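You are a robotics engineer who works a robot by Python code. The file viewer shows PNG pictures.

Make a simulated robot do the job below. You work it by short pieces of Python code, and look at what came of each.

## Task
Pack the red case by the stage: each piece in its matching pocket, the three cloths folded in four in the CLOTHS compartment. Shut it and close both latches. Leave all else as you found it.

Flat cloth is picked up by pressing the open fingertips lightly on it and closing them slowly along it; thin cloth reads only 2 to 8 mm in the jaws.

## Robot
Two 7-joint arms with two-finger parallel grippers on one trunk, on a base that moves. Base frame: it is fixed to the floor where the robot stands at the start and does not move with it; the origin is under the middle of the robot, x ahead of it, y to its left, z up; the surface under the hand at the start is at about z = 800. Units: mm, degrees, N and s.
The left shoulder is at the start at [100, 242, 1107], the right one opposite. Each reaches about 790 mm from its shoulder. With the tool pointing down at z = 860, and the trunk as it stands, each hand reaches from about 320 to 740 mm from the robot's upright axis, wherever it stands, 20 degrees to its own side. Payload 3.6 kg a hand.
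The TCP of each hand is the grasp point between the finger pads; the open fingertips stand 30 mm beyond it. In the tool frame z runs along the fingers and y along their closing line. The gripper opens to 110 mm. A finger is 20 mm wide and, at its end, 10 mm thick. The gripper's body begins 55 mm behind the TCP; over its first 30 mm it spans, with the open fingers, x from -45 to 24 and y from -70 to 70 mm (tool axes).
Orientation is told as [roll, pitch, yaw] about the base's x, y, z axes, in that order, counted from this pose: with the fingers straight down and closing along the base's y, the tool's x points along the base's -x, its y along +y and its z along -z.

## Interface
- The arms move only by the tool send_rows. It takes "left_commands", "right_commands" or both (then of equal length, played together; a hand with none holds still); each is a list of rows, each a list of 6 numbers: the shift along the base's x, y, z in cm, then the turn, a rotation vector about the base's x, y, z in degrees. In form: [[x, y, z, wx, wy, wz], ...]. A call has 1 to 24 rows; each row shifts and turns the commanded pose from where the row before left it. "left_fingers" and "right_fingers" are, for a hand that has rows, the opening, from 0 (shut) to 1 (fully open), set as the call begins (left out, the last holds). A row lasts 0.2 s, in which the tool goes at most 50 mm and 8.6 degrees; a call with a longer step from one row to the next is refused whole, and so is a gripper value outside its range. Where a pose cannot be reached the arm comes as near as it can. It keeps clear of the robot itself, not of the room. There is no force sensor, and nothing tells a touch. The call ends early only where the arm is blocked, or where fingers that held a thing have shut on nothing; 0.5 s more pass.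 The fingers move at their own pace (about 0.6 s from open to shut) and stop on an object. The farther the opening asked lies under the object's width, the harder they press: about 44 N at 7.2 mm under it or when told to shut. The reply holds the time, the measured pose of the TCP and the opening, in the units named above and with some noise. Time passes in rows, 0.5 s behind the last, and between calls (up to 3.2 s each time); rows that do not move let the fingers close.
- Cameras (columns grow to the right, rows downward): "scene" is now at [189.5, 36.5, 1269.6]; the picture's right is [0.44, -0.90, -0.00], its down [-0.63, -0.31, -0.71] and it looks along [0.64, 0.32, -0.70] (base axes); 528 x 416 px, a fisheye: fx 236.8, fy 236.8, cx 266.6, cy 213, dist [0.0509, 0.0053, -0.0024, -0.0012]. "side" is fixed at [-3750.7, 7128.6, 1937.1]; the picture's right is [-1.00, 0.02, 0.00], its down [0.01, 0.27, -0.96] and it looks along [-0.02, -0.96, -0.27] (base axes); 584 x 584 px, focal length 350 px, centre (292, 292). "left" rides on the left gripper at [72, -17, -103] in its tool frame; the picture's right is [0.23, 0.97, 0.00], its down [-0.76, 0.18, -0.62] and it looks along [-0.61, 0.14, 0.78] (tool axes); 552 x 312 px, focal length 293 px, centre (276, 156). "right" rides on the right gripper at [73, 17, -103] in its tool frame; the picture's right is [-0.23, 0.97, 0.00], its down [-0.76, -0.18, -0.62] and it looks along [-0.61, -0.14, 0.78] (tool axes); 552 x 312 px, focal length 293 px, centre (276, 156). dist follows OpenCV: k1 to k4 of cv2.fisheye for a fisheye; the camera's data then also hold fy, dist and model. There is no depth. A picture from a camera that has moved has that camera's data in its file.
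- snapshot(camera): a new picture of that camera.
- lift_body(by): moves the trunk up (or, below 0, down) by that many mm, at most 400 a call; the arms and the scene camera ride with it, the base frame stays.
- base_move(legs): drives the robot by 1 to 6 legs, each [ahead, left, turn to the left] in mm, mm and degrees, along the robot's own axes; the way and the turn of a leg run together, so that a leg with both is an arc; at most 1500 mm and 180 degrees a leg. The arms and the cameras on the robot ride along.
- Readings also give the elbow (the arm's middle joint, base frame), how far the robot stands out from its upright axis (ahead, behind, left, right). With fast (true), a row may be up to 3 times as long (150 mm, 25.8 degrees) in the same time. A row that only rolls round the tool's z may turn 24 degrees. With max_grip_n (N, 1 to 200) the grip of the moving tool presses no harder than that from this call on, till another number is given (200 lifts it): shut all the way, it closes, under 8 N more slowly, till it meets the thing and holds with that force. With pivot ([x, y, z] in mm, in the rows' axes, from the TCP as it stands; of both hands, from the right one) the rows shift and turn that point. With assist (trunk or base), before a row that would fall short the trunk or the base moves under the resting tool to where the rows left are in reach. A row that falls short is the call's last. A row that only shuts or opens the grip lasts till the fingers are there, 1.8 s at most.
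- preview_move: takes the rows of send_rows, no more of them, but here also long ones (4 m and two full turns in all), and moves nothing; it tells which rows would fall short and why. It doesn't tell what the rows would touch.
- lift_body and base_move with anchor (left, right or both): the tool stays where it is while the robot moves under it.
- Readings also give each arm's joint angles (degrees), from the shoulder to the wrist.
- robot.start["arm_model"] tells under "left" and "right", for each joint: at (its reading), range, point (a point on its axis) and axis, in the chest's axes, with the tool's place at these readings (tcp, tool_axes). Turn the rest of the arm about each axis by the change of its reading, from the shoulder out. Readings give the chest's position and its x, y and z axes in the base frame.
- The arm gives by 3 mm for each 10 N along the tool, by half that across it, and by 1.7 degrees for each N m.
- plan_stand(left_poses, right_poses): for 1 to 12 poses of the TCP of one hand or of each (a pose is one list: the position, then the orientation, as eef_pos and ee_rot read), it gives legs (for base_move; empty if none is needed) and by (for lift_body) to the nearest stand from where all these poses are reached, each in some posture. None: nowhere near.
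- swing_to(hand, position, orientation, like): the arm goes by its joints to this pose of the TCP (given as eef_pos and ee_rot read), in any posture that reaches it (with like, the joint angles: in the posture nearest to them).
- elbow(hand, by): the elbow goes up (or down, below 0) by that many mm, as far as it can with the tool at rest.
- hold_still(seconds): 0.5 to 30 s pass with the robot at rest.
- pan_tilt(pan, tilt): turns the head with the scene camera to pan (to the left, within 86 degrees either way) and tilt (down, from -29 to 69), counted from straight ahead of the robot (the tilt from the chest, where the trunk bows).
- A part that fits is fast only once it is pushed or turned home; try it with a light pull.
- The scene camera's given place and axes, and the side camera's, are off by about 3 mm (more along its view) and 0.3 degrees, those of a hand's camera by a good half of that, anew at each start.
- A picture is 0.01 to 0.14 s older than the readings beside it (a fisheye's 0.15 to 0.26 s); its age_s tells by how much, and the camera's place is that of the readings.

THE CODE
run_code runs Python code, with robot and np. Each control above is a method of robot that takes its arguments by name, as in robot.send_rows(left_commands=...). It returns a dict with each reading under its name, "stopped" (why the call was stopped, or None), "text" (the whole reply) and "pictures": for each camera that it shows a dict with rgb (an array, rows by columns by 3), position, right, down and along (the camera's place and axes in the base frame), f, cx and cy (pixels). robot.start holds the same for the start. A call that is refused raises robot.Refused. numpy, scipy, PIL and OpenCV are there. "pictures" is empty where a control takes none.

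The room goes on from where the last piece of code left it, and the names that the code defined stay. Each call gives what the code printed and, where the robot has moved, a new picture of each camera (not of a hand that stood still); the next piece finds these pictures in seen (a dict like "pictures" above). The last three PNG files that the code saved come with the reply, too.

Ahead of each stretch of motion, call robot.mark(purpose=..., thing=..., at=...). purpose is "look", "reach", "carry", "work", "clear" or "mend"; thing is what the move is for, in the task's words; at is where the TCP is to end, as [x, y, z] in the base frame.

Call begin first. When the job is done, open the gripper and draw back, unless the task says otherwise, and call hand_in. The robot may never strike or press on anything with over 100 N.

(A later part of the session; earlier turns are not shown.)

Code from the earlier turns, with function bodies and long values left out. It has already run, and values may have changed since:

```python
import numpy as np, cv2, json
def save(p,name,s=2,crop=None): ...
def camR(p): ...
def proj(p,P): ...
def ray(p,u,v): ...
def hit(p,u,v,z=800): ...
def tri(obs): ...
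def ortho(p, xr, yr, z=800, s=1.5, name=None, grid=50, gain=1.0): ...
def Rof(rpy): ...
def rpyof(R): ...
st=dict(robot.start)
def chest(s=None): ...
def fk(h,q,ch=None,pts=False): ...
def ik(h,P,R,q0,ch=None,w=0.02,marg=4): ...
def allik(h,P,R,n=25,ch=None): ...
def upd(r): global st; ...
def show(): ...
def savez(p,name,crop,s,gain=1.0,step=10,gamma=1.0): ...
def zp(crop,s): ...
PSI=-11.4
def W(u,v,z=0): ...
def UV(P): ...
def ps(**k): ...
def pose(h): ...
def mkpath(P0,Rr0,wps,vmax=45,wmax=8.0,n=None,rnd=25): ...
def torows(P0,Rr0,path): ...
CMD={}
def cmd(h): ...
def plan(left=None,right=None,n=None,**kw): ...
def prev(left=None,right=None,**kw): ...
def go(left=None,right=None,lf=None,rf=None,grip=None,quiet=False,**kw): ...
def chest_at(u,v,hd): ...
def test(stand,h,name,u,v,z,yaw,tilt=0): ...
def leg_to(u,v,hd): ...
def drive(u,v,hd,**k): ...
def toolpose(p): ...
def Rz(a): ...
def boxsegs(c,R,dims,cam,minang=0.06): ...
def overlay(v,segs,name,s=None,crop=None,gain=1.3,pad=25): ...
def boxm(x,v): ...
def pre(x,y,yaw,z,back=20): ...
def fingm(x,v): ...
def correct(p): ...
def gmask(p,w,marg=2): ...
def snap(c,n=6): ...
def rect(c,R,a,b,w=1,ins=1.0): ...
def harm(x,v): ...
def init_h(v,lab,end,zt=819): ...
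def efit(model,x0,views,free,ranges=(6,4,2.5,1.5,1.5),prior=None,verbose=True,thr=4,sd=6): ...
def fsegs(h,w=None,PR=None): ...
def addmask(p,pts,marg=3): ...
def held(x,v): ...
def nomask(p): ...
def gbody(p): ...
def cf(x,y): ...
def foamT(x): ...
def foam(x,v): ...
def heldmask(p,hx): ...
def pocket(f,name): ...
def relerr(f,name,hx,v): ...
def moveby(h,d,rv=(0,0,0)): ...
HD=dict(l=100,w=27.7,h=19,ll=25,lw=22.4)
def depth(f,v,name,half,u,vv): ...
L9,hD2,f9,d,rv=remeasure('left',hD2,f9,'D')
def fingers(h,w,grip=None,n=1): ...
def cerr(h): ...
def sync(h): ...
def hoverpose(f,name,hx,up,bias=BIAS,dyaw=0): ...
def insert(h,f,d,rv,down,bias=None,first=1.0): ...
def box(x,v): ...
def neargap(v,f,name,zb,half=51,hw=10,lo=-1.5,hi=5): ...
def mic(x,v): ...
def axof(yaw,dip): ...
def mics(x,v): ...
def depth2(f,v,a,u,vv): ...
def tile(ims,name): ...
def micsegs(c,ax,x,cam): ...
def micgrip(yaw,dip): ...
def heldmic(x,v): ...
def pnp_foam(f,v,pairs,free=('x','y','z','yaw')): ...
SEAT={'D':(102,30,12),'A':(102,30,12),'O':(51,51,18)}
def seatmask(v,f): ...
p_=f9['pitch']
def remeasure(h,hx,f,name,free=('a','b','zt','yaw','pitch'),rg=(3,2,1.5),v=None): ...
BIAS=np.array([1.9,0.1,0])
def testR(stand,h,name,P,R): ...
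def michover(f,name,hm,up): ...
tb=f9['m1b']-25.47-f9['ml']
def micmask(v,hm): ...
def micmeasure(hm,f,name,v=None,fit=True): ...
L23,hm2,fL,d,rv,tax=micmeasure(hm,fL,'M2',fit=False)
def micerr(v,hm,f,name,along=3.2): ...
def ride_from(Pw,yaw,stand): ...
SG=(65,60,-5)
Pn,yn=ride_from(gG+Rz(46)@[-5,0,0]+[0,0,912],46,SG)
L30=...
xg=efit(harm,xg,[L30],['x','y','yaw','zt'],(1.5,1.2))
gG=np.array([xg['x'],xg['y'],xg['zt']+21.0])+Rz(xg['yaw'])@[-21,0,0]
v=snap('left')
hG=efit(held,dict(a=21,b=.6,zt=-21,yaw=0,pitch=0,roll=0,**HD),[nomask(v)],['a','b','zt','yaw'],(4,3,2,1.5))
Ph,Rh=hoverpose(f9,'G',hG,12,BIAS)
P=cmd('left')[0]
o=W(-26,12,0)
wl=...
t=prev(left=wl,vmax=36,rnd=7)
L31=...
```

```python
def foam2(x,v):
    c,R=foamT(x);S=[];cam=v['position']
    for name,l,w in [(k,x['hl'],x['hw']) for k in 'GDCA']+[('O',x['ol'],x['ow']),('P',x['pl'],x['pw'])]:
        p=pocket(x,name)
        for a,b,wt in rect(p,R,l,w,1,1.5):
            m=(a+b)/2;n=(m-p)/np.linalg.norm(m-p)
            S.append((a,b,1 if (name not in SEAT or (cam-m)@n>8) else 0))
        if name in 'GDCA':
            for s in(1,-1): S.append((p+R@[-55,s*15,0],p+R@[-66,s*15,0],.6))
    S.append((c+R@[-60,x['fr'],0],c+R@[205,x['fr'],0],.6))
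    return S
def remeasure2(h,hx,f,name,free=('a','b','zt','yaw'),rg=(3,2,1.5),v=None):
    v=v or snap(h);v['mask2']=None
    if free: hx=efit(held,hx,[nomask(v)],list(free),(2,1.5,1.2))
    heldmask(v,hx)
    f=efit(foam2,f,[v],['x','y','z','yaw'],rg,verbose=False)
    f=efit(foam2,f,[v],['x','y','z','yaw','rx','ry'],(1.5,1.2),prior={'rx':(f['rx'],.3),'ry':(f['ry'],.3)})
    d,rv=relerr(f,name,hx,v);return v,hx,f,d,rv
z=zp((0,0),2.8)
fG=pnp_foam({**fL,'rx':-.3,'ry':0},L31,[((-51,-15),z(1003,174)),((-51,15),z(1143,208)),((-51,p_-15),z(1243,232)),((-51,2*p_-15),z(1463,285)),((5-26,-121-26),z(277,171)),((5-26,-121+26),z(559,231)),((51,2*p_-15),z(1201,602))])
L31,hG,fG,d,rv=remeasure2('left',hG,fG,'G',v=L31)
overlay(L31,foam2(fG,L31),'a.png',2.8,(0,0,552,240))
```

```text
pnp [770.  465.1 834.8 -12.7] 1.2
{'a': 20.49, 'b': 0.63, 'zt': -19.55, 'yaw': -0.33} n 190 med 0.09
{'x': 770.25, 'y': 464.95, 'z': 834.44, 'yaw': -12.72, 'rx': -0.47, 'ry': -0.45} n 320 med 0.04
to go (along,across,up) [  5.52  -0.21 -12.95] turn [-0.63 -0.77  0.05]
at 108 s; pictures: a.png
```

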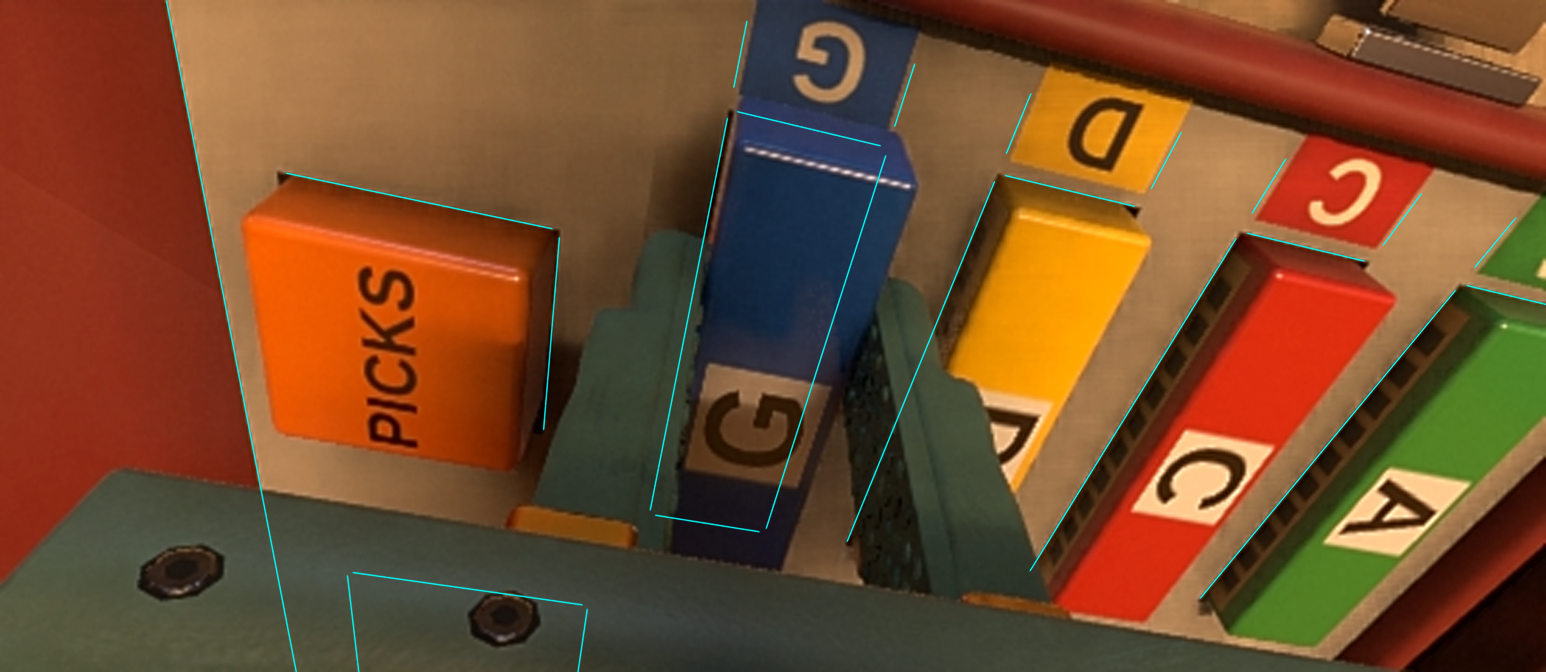

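```python
BIAS=np.array([2.0,0.2,0]);c,Rf=foamT(fG);e=d+Rf@BIAS
go(left=[moveby('left',e+[0,0,4.5],[0,0,rv[2]])],n=2)
L32,hG,fG,d,rv=remeasure2('left',hG,fG,'G',free=None)
neargap(L32,fG,'G',-d[2]-.5,51,10,-1,5)
savez(L32,'a.png',(230,10,370,110),8,1.7)
```

```text
left [740.8, 417.4, 878.3] [0.2, 0.2, -12.5] err [ 0.1  0.7 -0.1] w 27.0 q [79, 66, -62, 68, 116, -112, 40] t 108.3
{'x': 770.38, 'y': 465.09, 'z': 834.37, 'yaw': -12.7, 'rx': -0.46, 'ry': -0.5} n 373 med 0.05
to go (along,across,up) [-1.84  0.25 -5.02] turn [-0.61 -0.79  0.05]
-52.0 -53.1 [84. 62. 40.]
-51.7 -52.8 [84. 63. 43.]
-51.4 -52.5 [81. 63. 46.]
-51.1 -52.3 [60. 46. 35.]
-50.8 -52.0 [34. 25. 19.]
-50.5 -51.7 [20. 15. 15.]
-50.2 -51.4 [16. 15. 18.]
-49.9 -51.1 [16. 16. 21.]
-49.6 -50.8 [15. 16. 23.]
-49.3 -50.5 [17. 19. 29.]
-49.0 -50.2 [26. 29. 42.]
-48.7 -49.9 [36. 39. 55.]
-48.4 -49.6 [38. 41. 60.]
-48.1 -49.4 [37. 40. 61.]
-47.8 -49.1 [36. 40. 61.]
-47.5 -48.8 [36. 40. 62.]
-47.2 -48.5 [36. 40. 63.]
-46.9 -48.2 [36. 41. 63.]
-46.6 -47.9 [37. 41. 64.]
-46.3 -47.6 [37. 42. 65.]
at 108 s; pictures: scene, left, side, a.png
```

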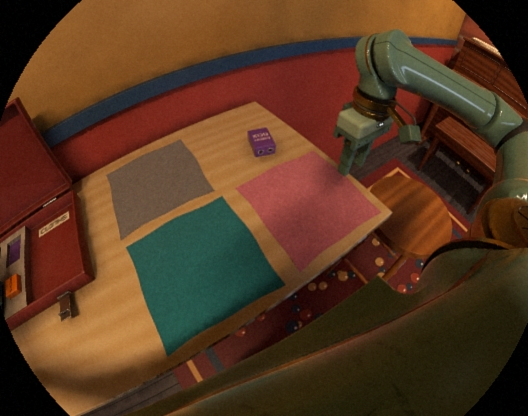

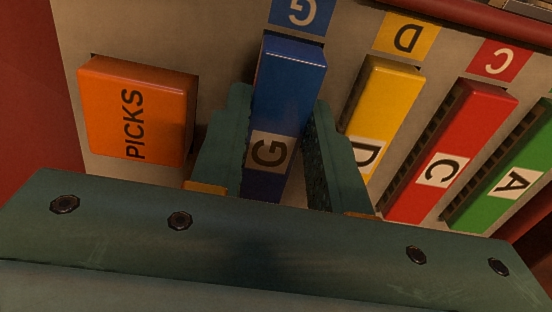

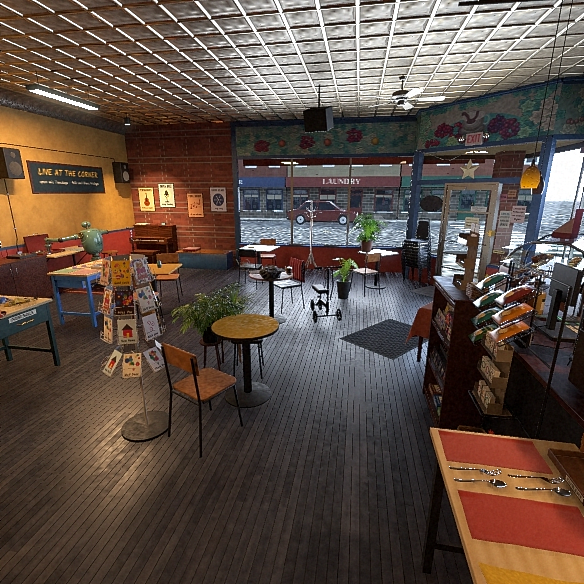

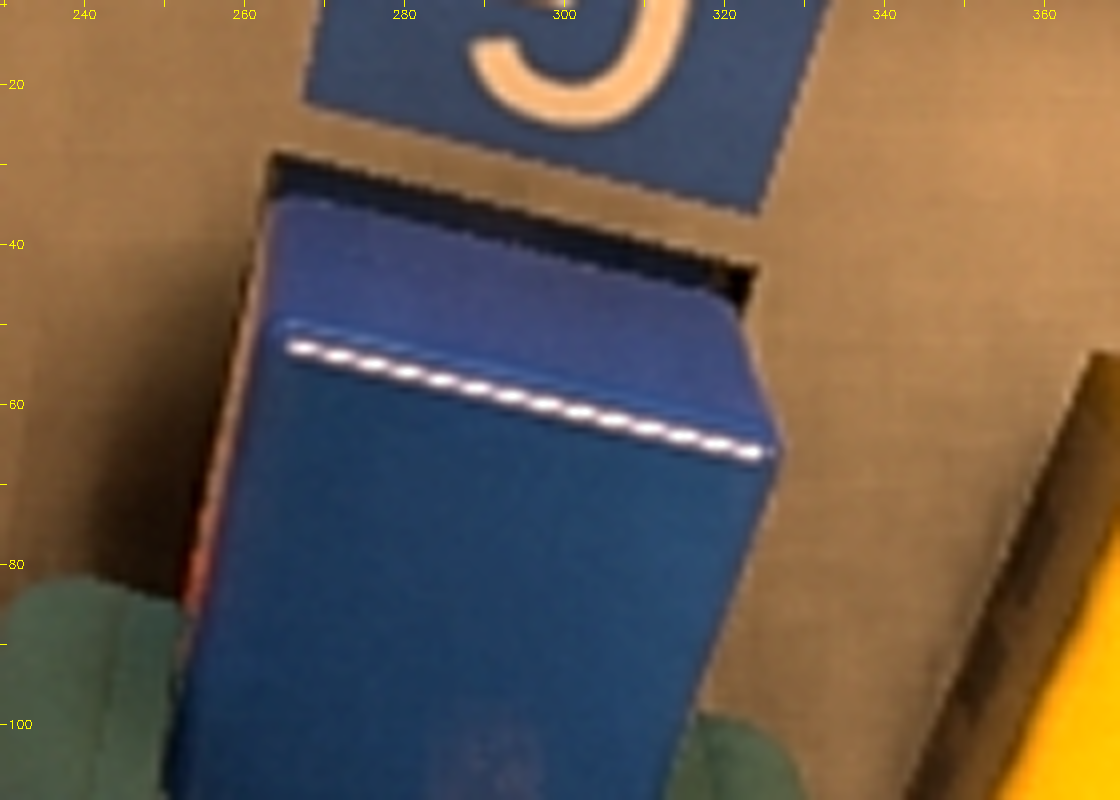

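```python
insert('left',fG,d,rv,12.7,np.array([2.15,0.1,0]))
L33,hG2,fG,d,rv=remeasure2('left',hG,fG,'G',free=('a','b','zt','yaw','pitch'))
savez(L33,'a.png',(200,10,400,200),4,1.7)
```

```text
corr [ 0.36  0.31 -0.  ]
[742.0, 418.0, 865.4] give [ 0.8  0.4 -0.2]
{'a': 20.01, 'b': 0.61, 'zt': -18.9, 'yaw': 0.07, 'pitch': 0.46} n 170 med 0.14
{'x': 770.36, 'y': 465.22, 'z': 834.07, 'yaw': -12.7, 'rx': -0.52, 'ry': -0.49} n 349 med 0.04
to go (along,across,up) [-1.97 -0.49  7.12] turn [-0.57 -1.31 -0.34]
at 109 s; pictures: scene, left, side, a.png
```

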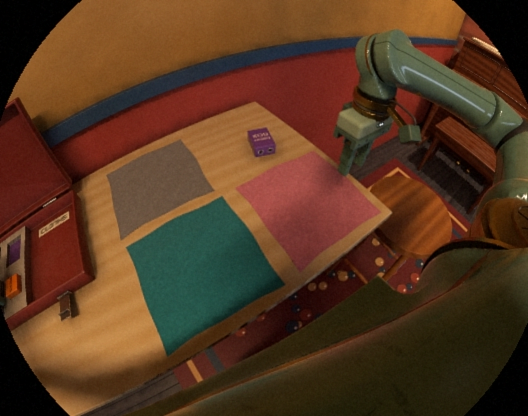

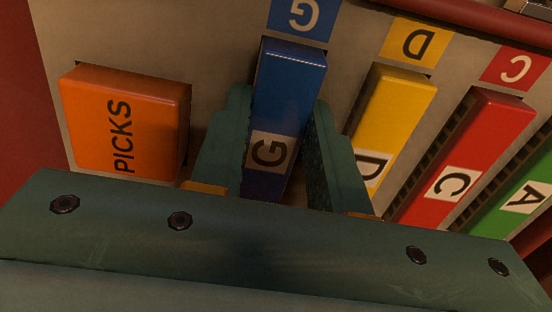

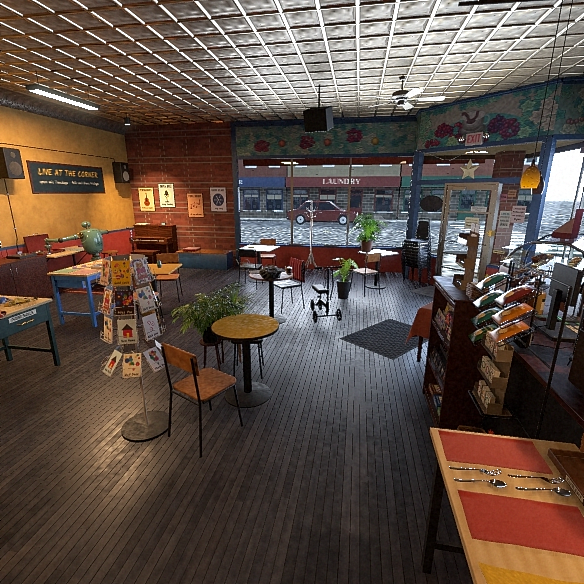

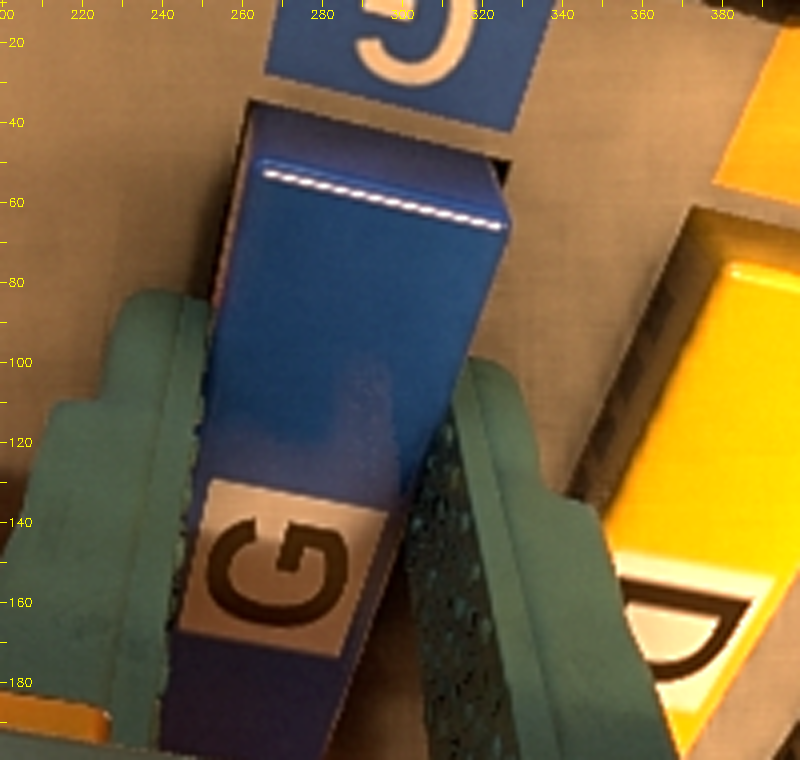

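```python
SEAT['G']=(102,30,12)
robot.mark(purpose='clear',thing='harmonica G',at=(cmd('left')[0]+[0,0,60]).tolist())
fingers('left',40)
L34=snap('left')
x=efit(harm,dict(x=pocket(fG,'G')[0]+2,y=pocket(fG,'G')[1],zt=844,yaw=-12.7,pitch=0,roll=0,**HD),[L34],['x','y','zt','yaw','pitch'],(2,1.5,1.2))
SB=(140,0,-40);gU=np.array([637,-449,0.])
Pn,yn=ride_from(gU+Rz(-30)@[-18,0,0]+[0,0,925],-30,SB)
P=cmd('left')[0];wl=[(P+[0,0,62],None),(Pn+[-10,80,12],[0,0,yn-3]),(Pn,[0,0,yn])]
t=prev(left=wl)
robot.mark(purpose='reach',thing='purple direct box',at=(gU+[0,0,848]).tolist())
if 'short' not in t:
    go(left=wl);drive(*SB);show()
    L35=snap('left');savez(L35,'a.png',(120,0,450,220),4,1.3)
```

```text
left w 40.0 [741.3, 418.4, 865.3] t 110.0
{'x': 760.5, 'y': 414.38, 'zt': 845.33, 'yaw': -12.26, 'pitch': 0.3} n 233 med 0.16
13 every row is in reach
left [706.3, -17.9, 924.0] [0.0, 0.3, 4.7] err [-0.1 -0.1 -1. ] w 40.1 q [98, 18, -81, 67, 122, -117, 108] t 113.1
leg [ 93.6 -22.6 -35. ] now u,v,hd [144.3   0.4] -40.1
left [622.4, -436.7, 924.4] [-0.1, 0.2, -30.4] grip 40.1 q [98.0, 19.0, -81.0, 67.0, 122.0, -117.0, 108.0]
right [100.4, -531.1, 974.1] [0.0, -0.2, -45.5] grip 39.1 q [91.0, 83.0, -66.0, 134.0, 140.0, -124.0, 88.0]
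base [141.5, -28.1, -51.5] chest [192.3, -90.9, 1117.3] t 115.7
at 116 s; pictures: scene, right, left, side, a.png
```

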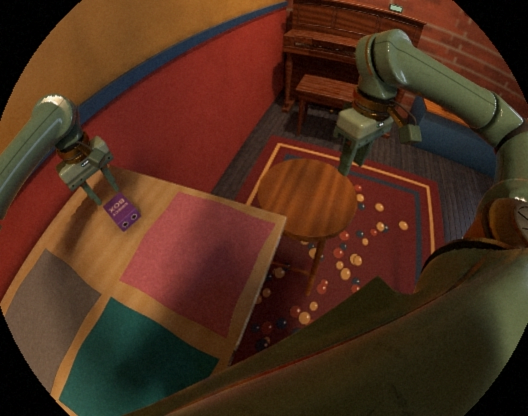

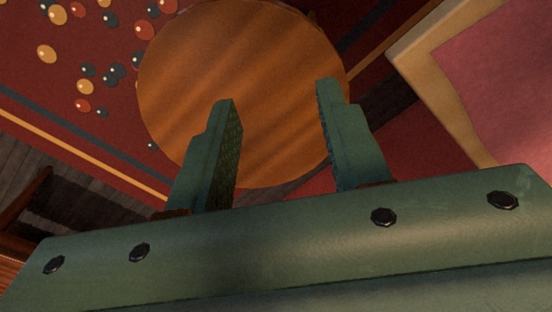

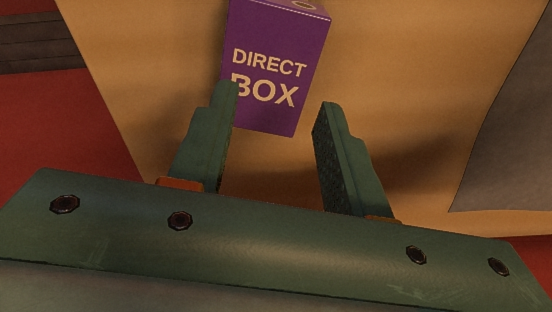

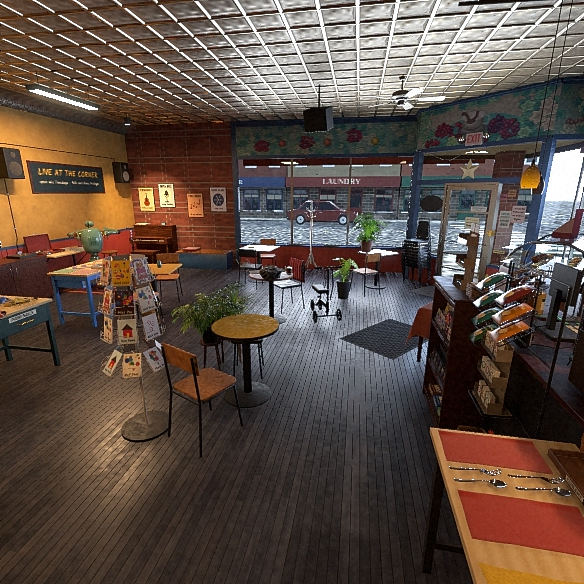

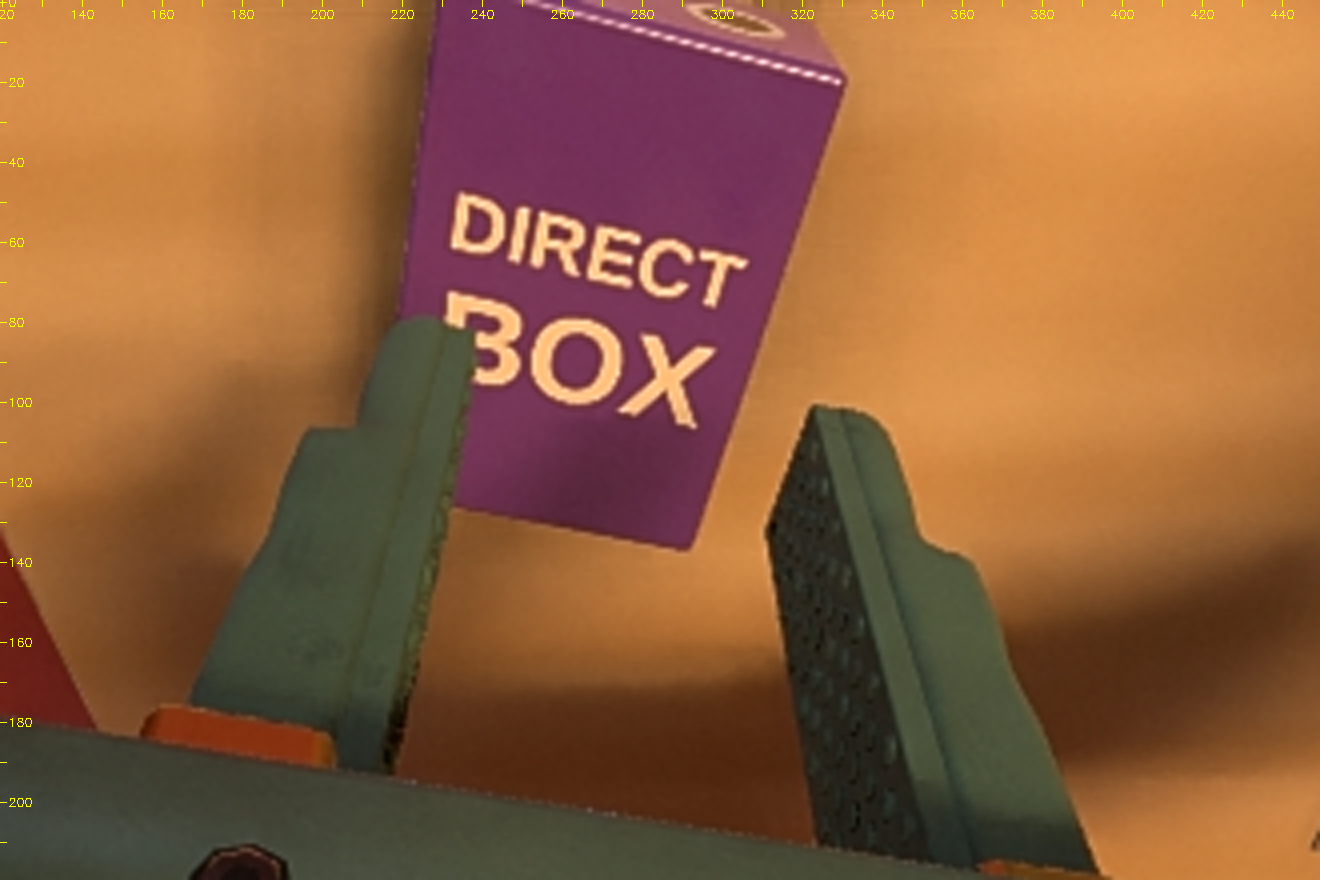

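```python
a=hit(L35,330.5,19,833);b=hit(L35,292,136.5,833);yw=np.degrees(np.arctan2(*(b-a)[1::-1]));cc=(a+b)/2+Rz(yw)@[0,-31,0];print(np.linalg.norm(b-a),yw,cc)
xu=efit(box,dict(x=cc[0],y=cc[1],zt=833,h=34,l=89.6,w=61.7,yaw=yw),[L35],['x','y','yaw','zt'],(4,3,2,1.5))
overlay(L35,box(xu,L35),'a.png',4,(180,0,380,170))
gU=np.array([xu['x'],xu['y'],xu['zt']+13.5])+Rz(xu['yaw'])@[-3,0,0]
wl=[(gU+[0,0,38],[0,0,xu['yaw']]),(gU,None)];t=prev(left=wl,vmax=25)
hU0=dict(a=3,b=.4,zt=-13.5,yaw=0,pitch=0,roll=0,l=89.6,w=61.7,h=34)
Ph,Rh=hoverpose(fG,'P',hU0,14,np.zeros(3))
prev(left=wl+[(gU+[0,0,80],None),(W(700,100,945),[0,0,-20]),(Ph+Rz(-12.8)@[-15,-40,36],Rh),(Ph,None)])
```

```text
89.38777441120956 -30.562267955316933 [ 627.92760287 -446.29341034  833.        ]
{'x': 629.35, 'y': -446.27, 'yaw': -30.69, 'zt': 832.92} n 166 med 0.11
5 every row is in reach
24 every row is in reach
at 116 s; pictures: scene, side, a.png
```

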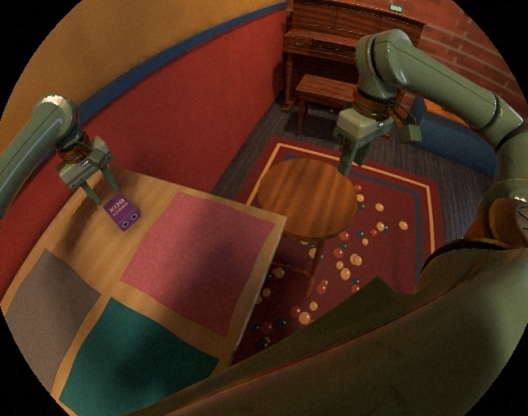

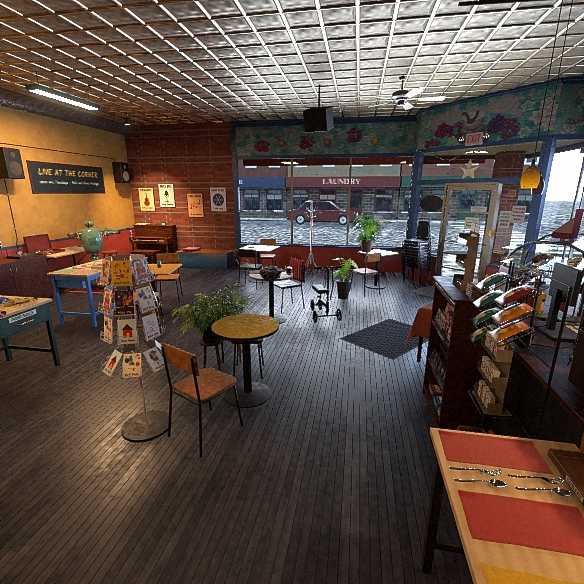

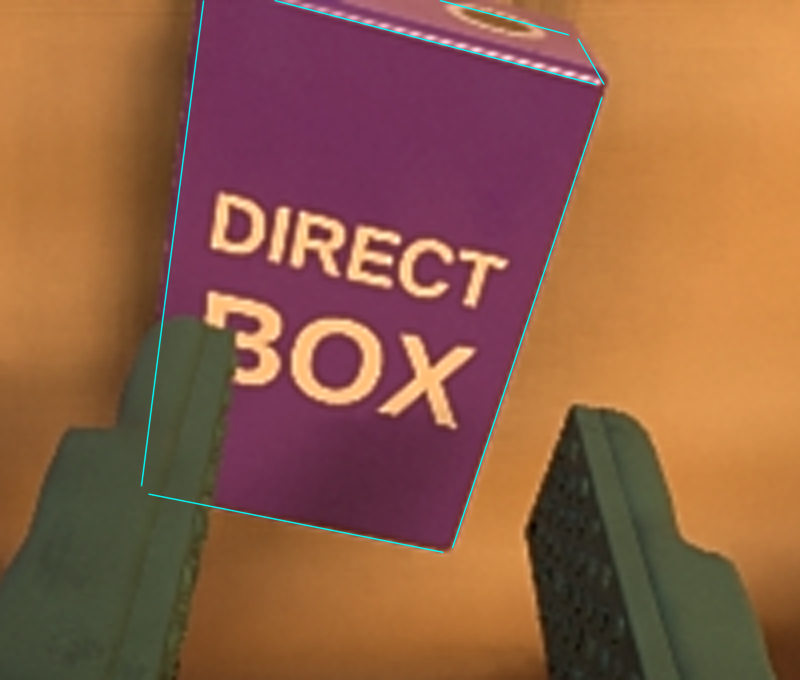

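```python
def boxtop(x,v): return rect(np.array([x['x'],x['y'],x['zt']]),Rz(x['yaw']),x['l'],x['w'],1,2)
xu=efit(boxtop,{**xu,'zt':837,'x':xu['x']-2,'y':xu['y']+.5},[L35],['x','y','yaw','zt','l'],(2,1.5,1.2))
overlay(L35,boxtop(xu,L35),'a.png',4,(180,0,380,170))
gU=np.array([xu['x'],xu['y'],xu['zt']+12.5])+Rz(xu['yaw'])@[-4,0,0]
wl=[(gU+[0,0,38],[0,0,xu['yaw']]),(gU,None)]
go(left=wl,lf=80,vmax=22)
L36=snap('left');xu2=efit(box,{**xu,'h':36},[L36],['x','y','yaw','zt','h'],(3,2,1.5,1.2))
overlay(L36,box(xu2,L36),'b.png',4,(170,0,420,210))
```

```text
{'x': 627.23, 'y': -445.88, 'yaw': -30.7, 'zt': 836.42, 'l': 88.76} n 153 med 0.06
left [623.8, -443.7, 848.7] [0.2, 0.0, -30.8] err [ 0.   0.1 -0.2] w 80.1 q [90, 16, -81, 62, 112, -108, 100] t 117.0
{'x': 627.89, 'y': -446.02, 'yaw': -30.56, 'zt': 836.37, 'h': 38.94} n 305 med 0.2
at 117 s; pictures: scene, left, side, a.png, b.png
```

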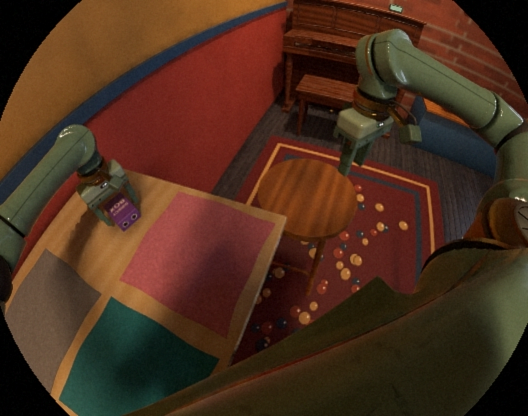

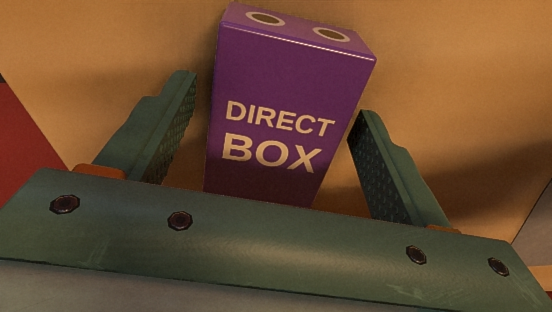

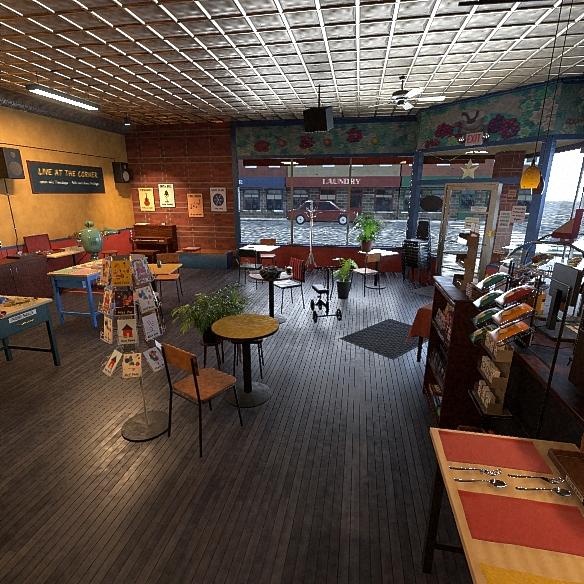

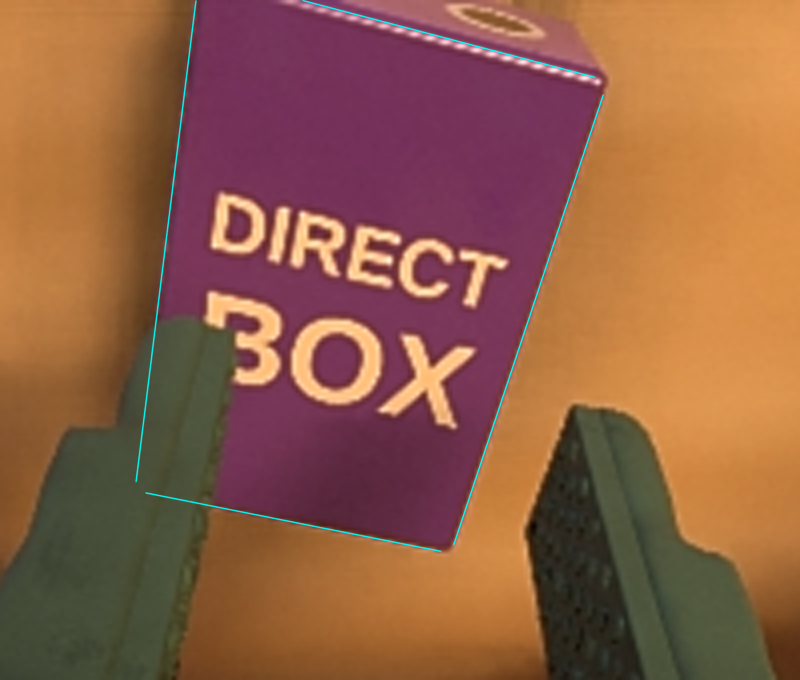

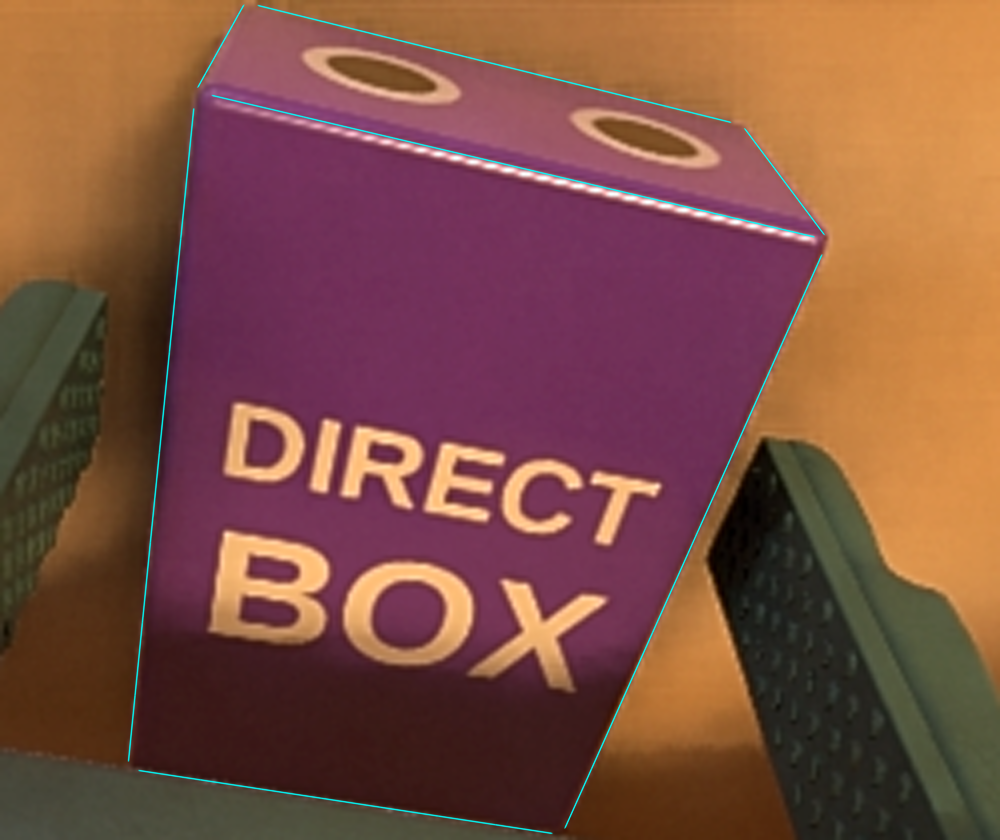

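```python
fingers('left',0,30)
assert 58<st['left_grip_width']<64
v=snap('left');hU=efit(held,dict(a=4.8,b=.2,zt=-12.3,yaw=0,pitch=0,roll=0,l=88.8,w=61.7,h=38),[v],['a','b','zt','yaw'],(2,1.5,1.2))
Ph,Rh=hoverpose(fG,'P',hU,20,np.zeros(3))
P=cmd('left')[0]
wl=[(P+[0,0,70],None),(W(715,100,940),[0,0,-20]),(Ph+Rz(-12.8)@[-10,-45,32],Rh),(Ph,None)]
t=prev(left=wl)
robot.mark(purpose='carry',thing='purple direct box',at=Ph.tolist())
if 'short' not in t:
    go(left=wl)
    L37=snap('left');overlay(L37,foam(fG,L37)+held(hU,L37),'a.png',2.8,(0,0,552,240))
```

```text
left w 61.7 [623.7, -444.0, 848.7] t 118.5
{'a': 5.23, 'b': 0.01, 'zt': -12.47, 'yaw': 0.08} n 256 med 0.33
22 every row is in reach
left [872.7, 329.5, 906.5] [0.1, -0.1, -12.8] err [-0.5  1.2 -0.2] w 61.7 q [109, 109, -96, 56, 122, -108, 20] t 123.5
at 124 s; pictures: scene, left, side, a.png
```

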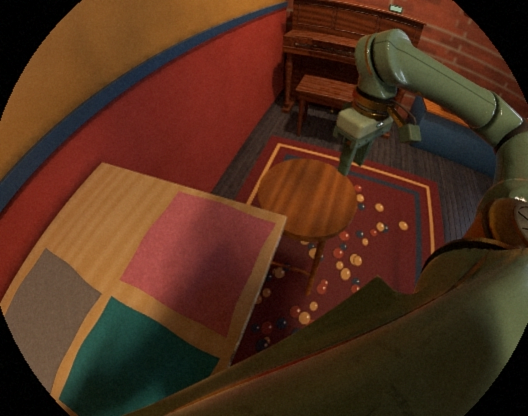

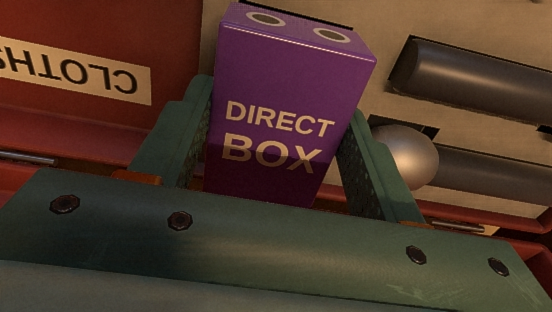

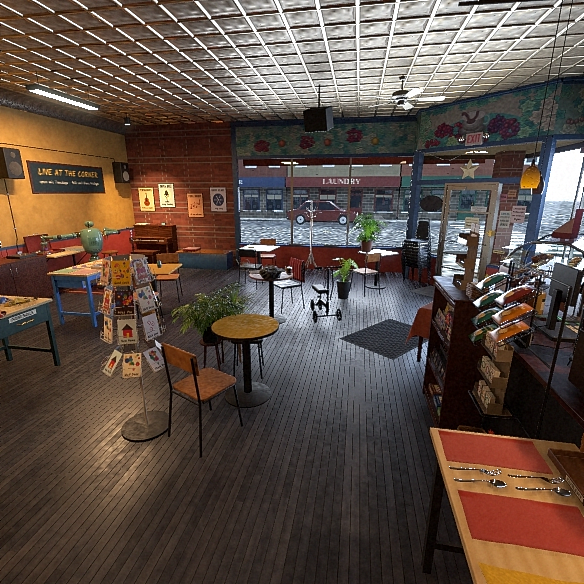

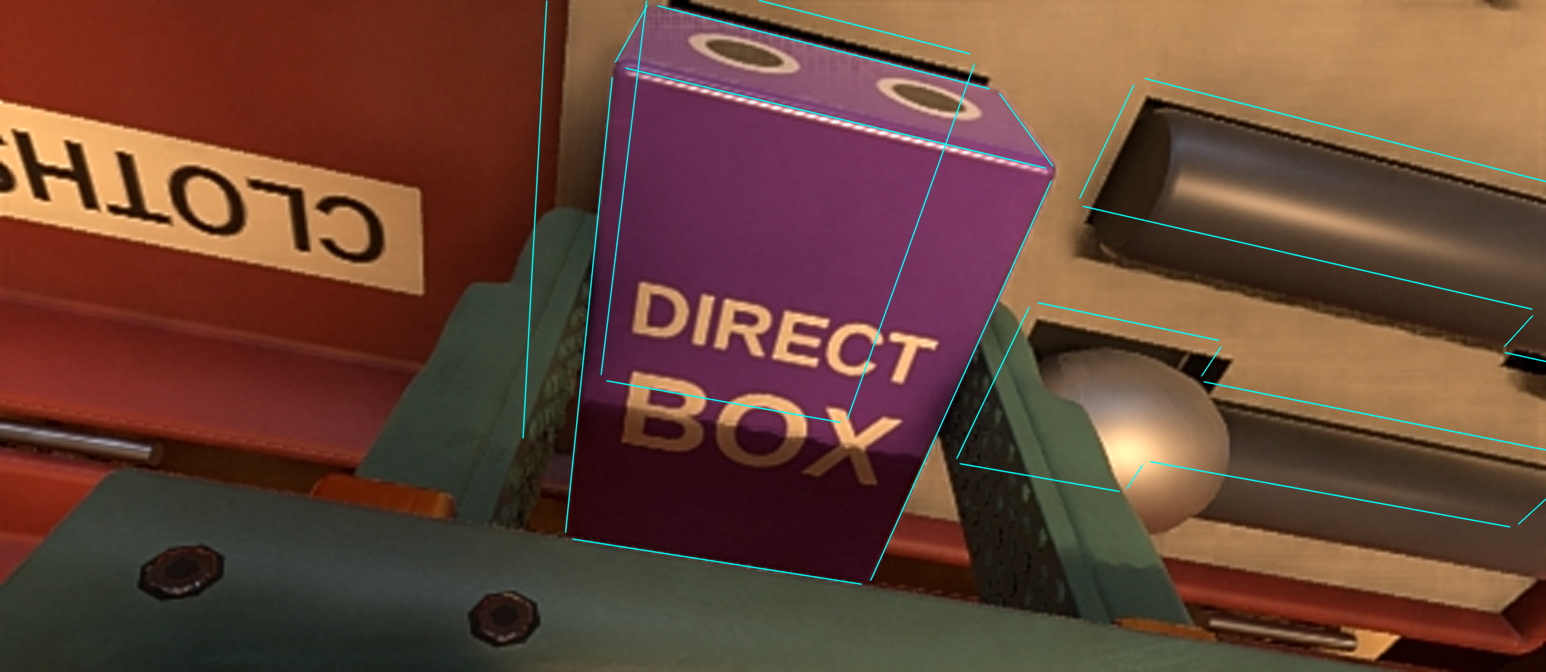

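```python
def foam3(x,v):
    c,R=foamT(x);p=lambda a,b:c+R@[a,b,0];h=x['mh']/2;w=x['mw']/2;t1=x['m1b']-h-x['ml']
    return [(p(x['pa']-x['pl']/2,x['pb']-30),p(x['pa']-x['pl']/2,x['pb']+30),1.5),(p(60,x['fr']),p(200,x['fr']),1),
     (p(x['m1a']-w,t1+2),p(x['m1a']-w,x['m1b']-h-2),1),(p(x['m1a']-w+1,t1),p(x['m1a']+w-1,t1),1),
     (p(x['m2a']-h,x['m2b']-h+2),p(x['m2a']-h,x['m2b']+h-2),1),(p(x['m2a']-h+1,x['m2b']+h),p(x['m2a']-w-1,x['m2b']+h),1),(p(x['m2a']-w,x['m2b']+h+3),p(x['m2a']-w,x['m2b']+h+110),1)]
z=zp((0,0),2.8)
fU=pnp_foam({**fG,'rx':-.3,'ry':0},L37,[((135.7-46.1,-111+32),z(990,78)),((99.7-13.6,tb),z(1148,96)),((99.7+13.6,tb),z(1085,219)),((163-25.5,-20.5-25.5),z(1036,319)),((163-25.5,-20.5+25.5),z(1232,358)),((135.7-46.1,-111-32),z(668,-1))])
def fit3(f,v,hx):
    v['mask2']=None;addmask(v,[g[k] for g in held(hx,v) for k in(0,1)],1)
    f=efit(foam3,f,[v],['x','y','z','yaw'],(2,1.5),verbose=False)
    f=efit(foam3,f,[v],['x','y','z','yaw','rx','ry'],(1.5,1.2),prior={'rx':(f['rx'],.2),'ry':(f['ry'],.2)});return f
fU=fit3(fU,L37,hU)
hU=efit(held,hU,[L37|{'mask2':None}],['a','b','zt','yaw'],(1.5,1.2))
d,rv=relerr(fU,'P',hU,L37)
overlay(L37,foam3(fU,L37),'a.png',2.8,(0,0,552,240))
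```

```text
pnp [774.4 468.1 835.5 -12.7] 1.6
{'x': 773.78, 'y': 469.57, 'z': 839.21, 'yaw': -12.77, 'rx': -0.67, 'ry': 0.08} n 242 med 0.1
{'a': 5.23, 'b': -0.05, 'zt': -12.32, 'yaw': 0.01} n 257 med 0.43
to go (along,across,up) [  3.23   4.11 -15.99] turn [-0.74  0.14  0.  ]
at 124 s; pictures: a.png
```

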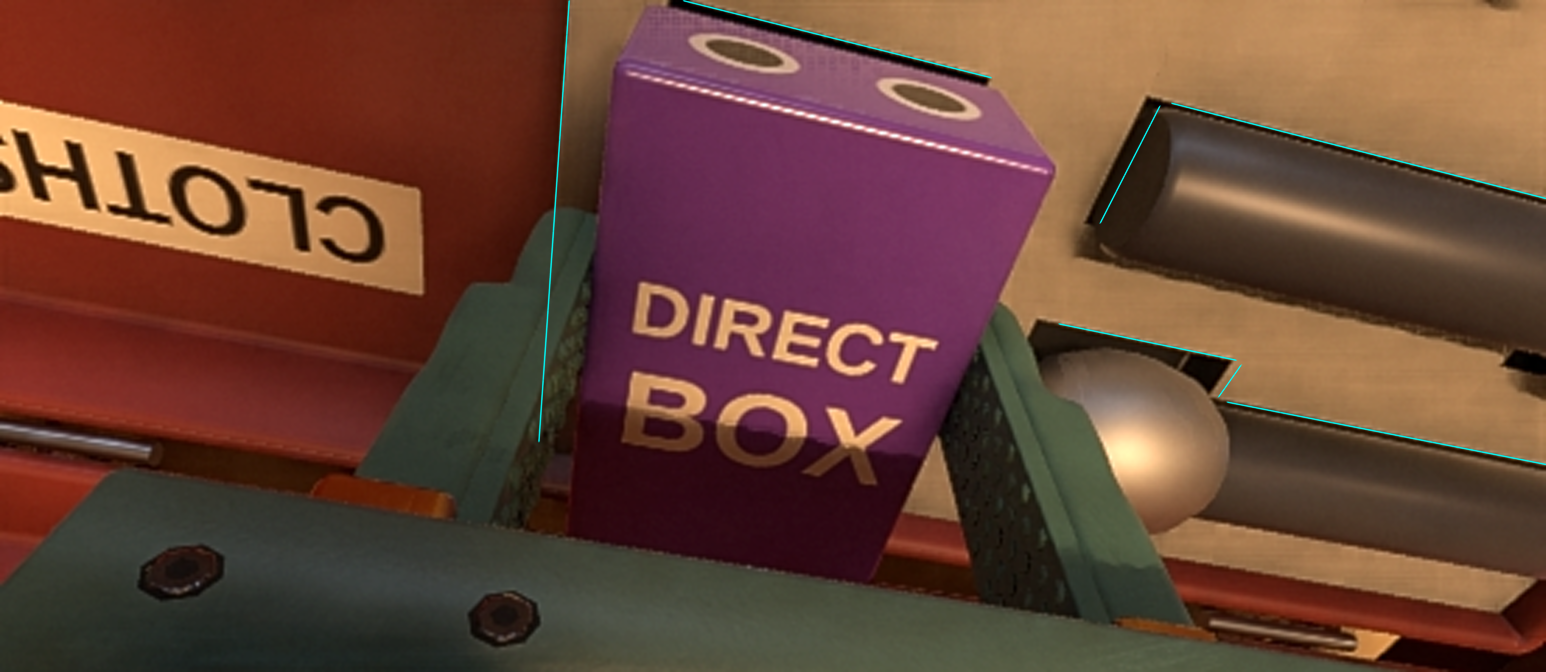

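```python
fU=pnp_foam({**fG,'rx':-.5,'ry':0},L37,[((135.7-46.1,-111+32),z(990,78)),((99.7-13.6,tb),z(1148,96)),((163-25.5,-20.5+25.5),z(1232,358)),((135.7-46.1,-111-32),z(668,-1)),((99.7+25.5,99.4-25.5),z(1504,364))])
d,rv=relerr(fU,'P',hU,L37)
go(left=[moveby('left',d+[0,0,7.5],[0,0,rv[2]])],n=2)
L38=snap('left');relerr(fU,'P',hU,L38)
overlay(L38,foam(fU,L38)+held(hU,L38),'a.png',7,(205,0,395,80),1.5)
savez(L38,'b.png',(205,0,395,80),8,1.5)
```

```text
pnp [774.2 468.2 835.3 -12.6] 1.0
to go (along,across,up) [  4.21   3.16 -20.04] turn [-0.57  0.06  0.14]
left [878.6, 330.2, 893.5] [0.0, -0.1, -12.8] err [ 0.6 -0.1 -0.6] w 61.7 q [110, 108, -99, 53, 123, -105, 18] t 124.5
to go (along,across,up) [-1.28  0.9  -7.07] turn [-0.53  0.08  0.13]
at 125 s; pictures: scene, left, side, a.png, b.png
```

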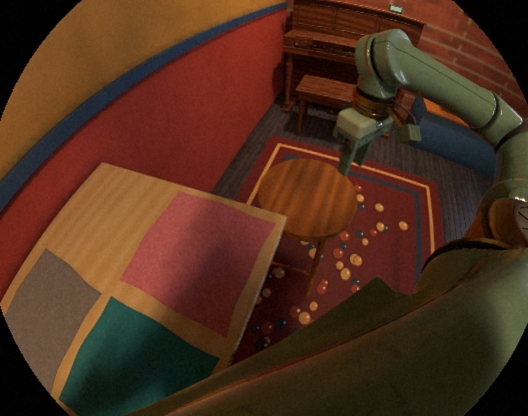

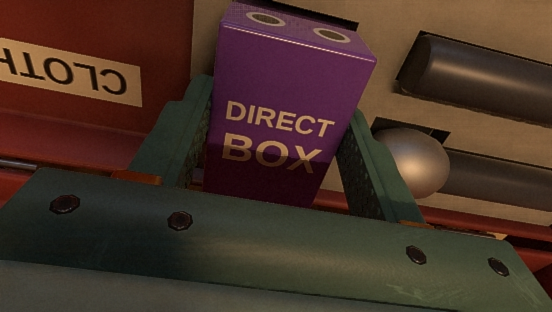

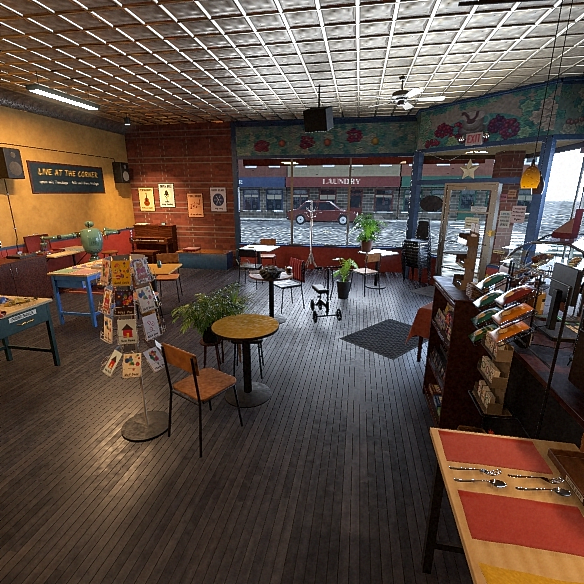

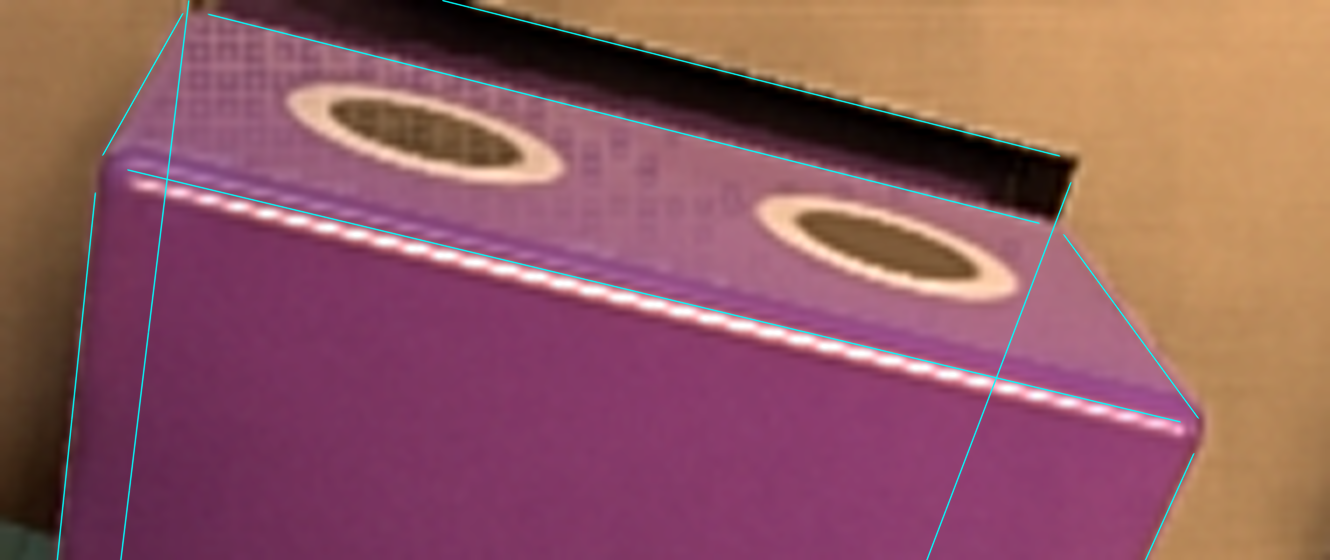

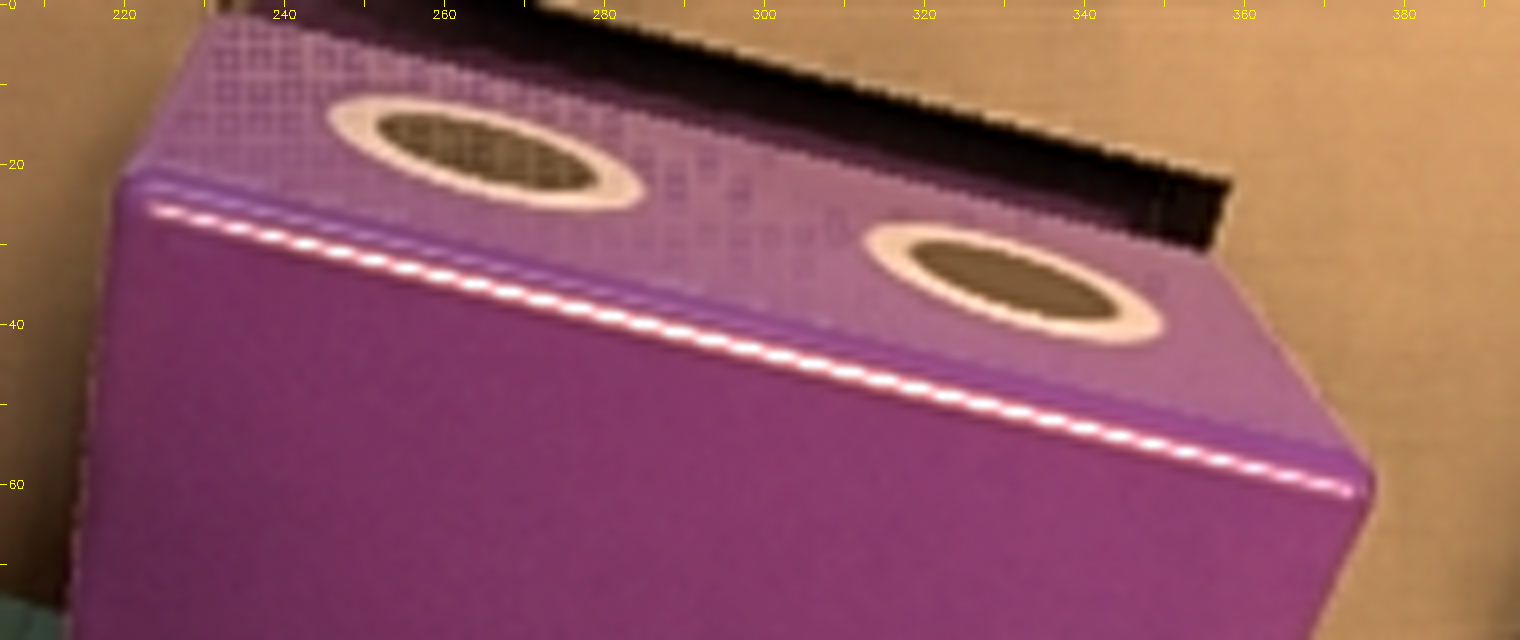

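```python
z=zp((205,0),8);c,Rf=foamT(fU);p0=pocket(fU,'P')
def inf(uv,h):
    dd=ray(L38,*uv);t=(h-(L38['position']-p0)@Rf[:,2])/(dd@Rf[:,2]);return (Rf.T@(L38['position']+t*dd-p0)).round(2)
print('pocket NL',inf(z(1232,181),0),'near edge',inf(z(545,2),0),'right edge',inf(z(218,6),0))
print('box bottom L',inf(z(1216,258),8.5),'R',inf(z(204,13),8.5),'edge',inf(z(700,125),8.5))
d,rv=relerr(fU,'P',hU,L38)
```

```text
pocket NL [-46.3   31.89  -0.  ] near edge [-46.6  -12.68  -0.  ] right edge [-42.02 -31.88   0.  ]
box bottom L [-43.54  29.92   8.5 ] R [-43.3  -31.93   8.5 ] edge [-43.84  -2.73   8.5 ]
to go (along,across,up) [-1.28  0.9  -7.07] turn [-0.53  0.08  0.13]
at 125 s; pictures: none, as the robot has not moved
```

```python
insert('left',fU,d,rv,19.0,np.array([-.15,.1,0]),first=2.5)
L39=snap('left');efit(held,hU,[L39],['a','b','zt','yaw','pitch'],(1.5,1.2));relerr(fU,'P',hU,L39)
savez(L39,'b.png',(195,0,405,100),6,1.5)
```

```text
corr [-1.43  0.94  0.01]
[877.1, 331.7, 874.0] give [-0.3  0.3 -0.5]
{'a': 5.26, 'b': -0.02, 'zt': -12.52, 'yaw': 0.15, 'pitch': 0.97} n 193 med 0.05
to go (along,across,up) [ 0.3  -0.27 12.39] turn [-0.48 -0.04 -0.13]
at 126 s; pictures: scene, left, side, b.png
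```

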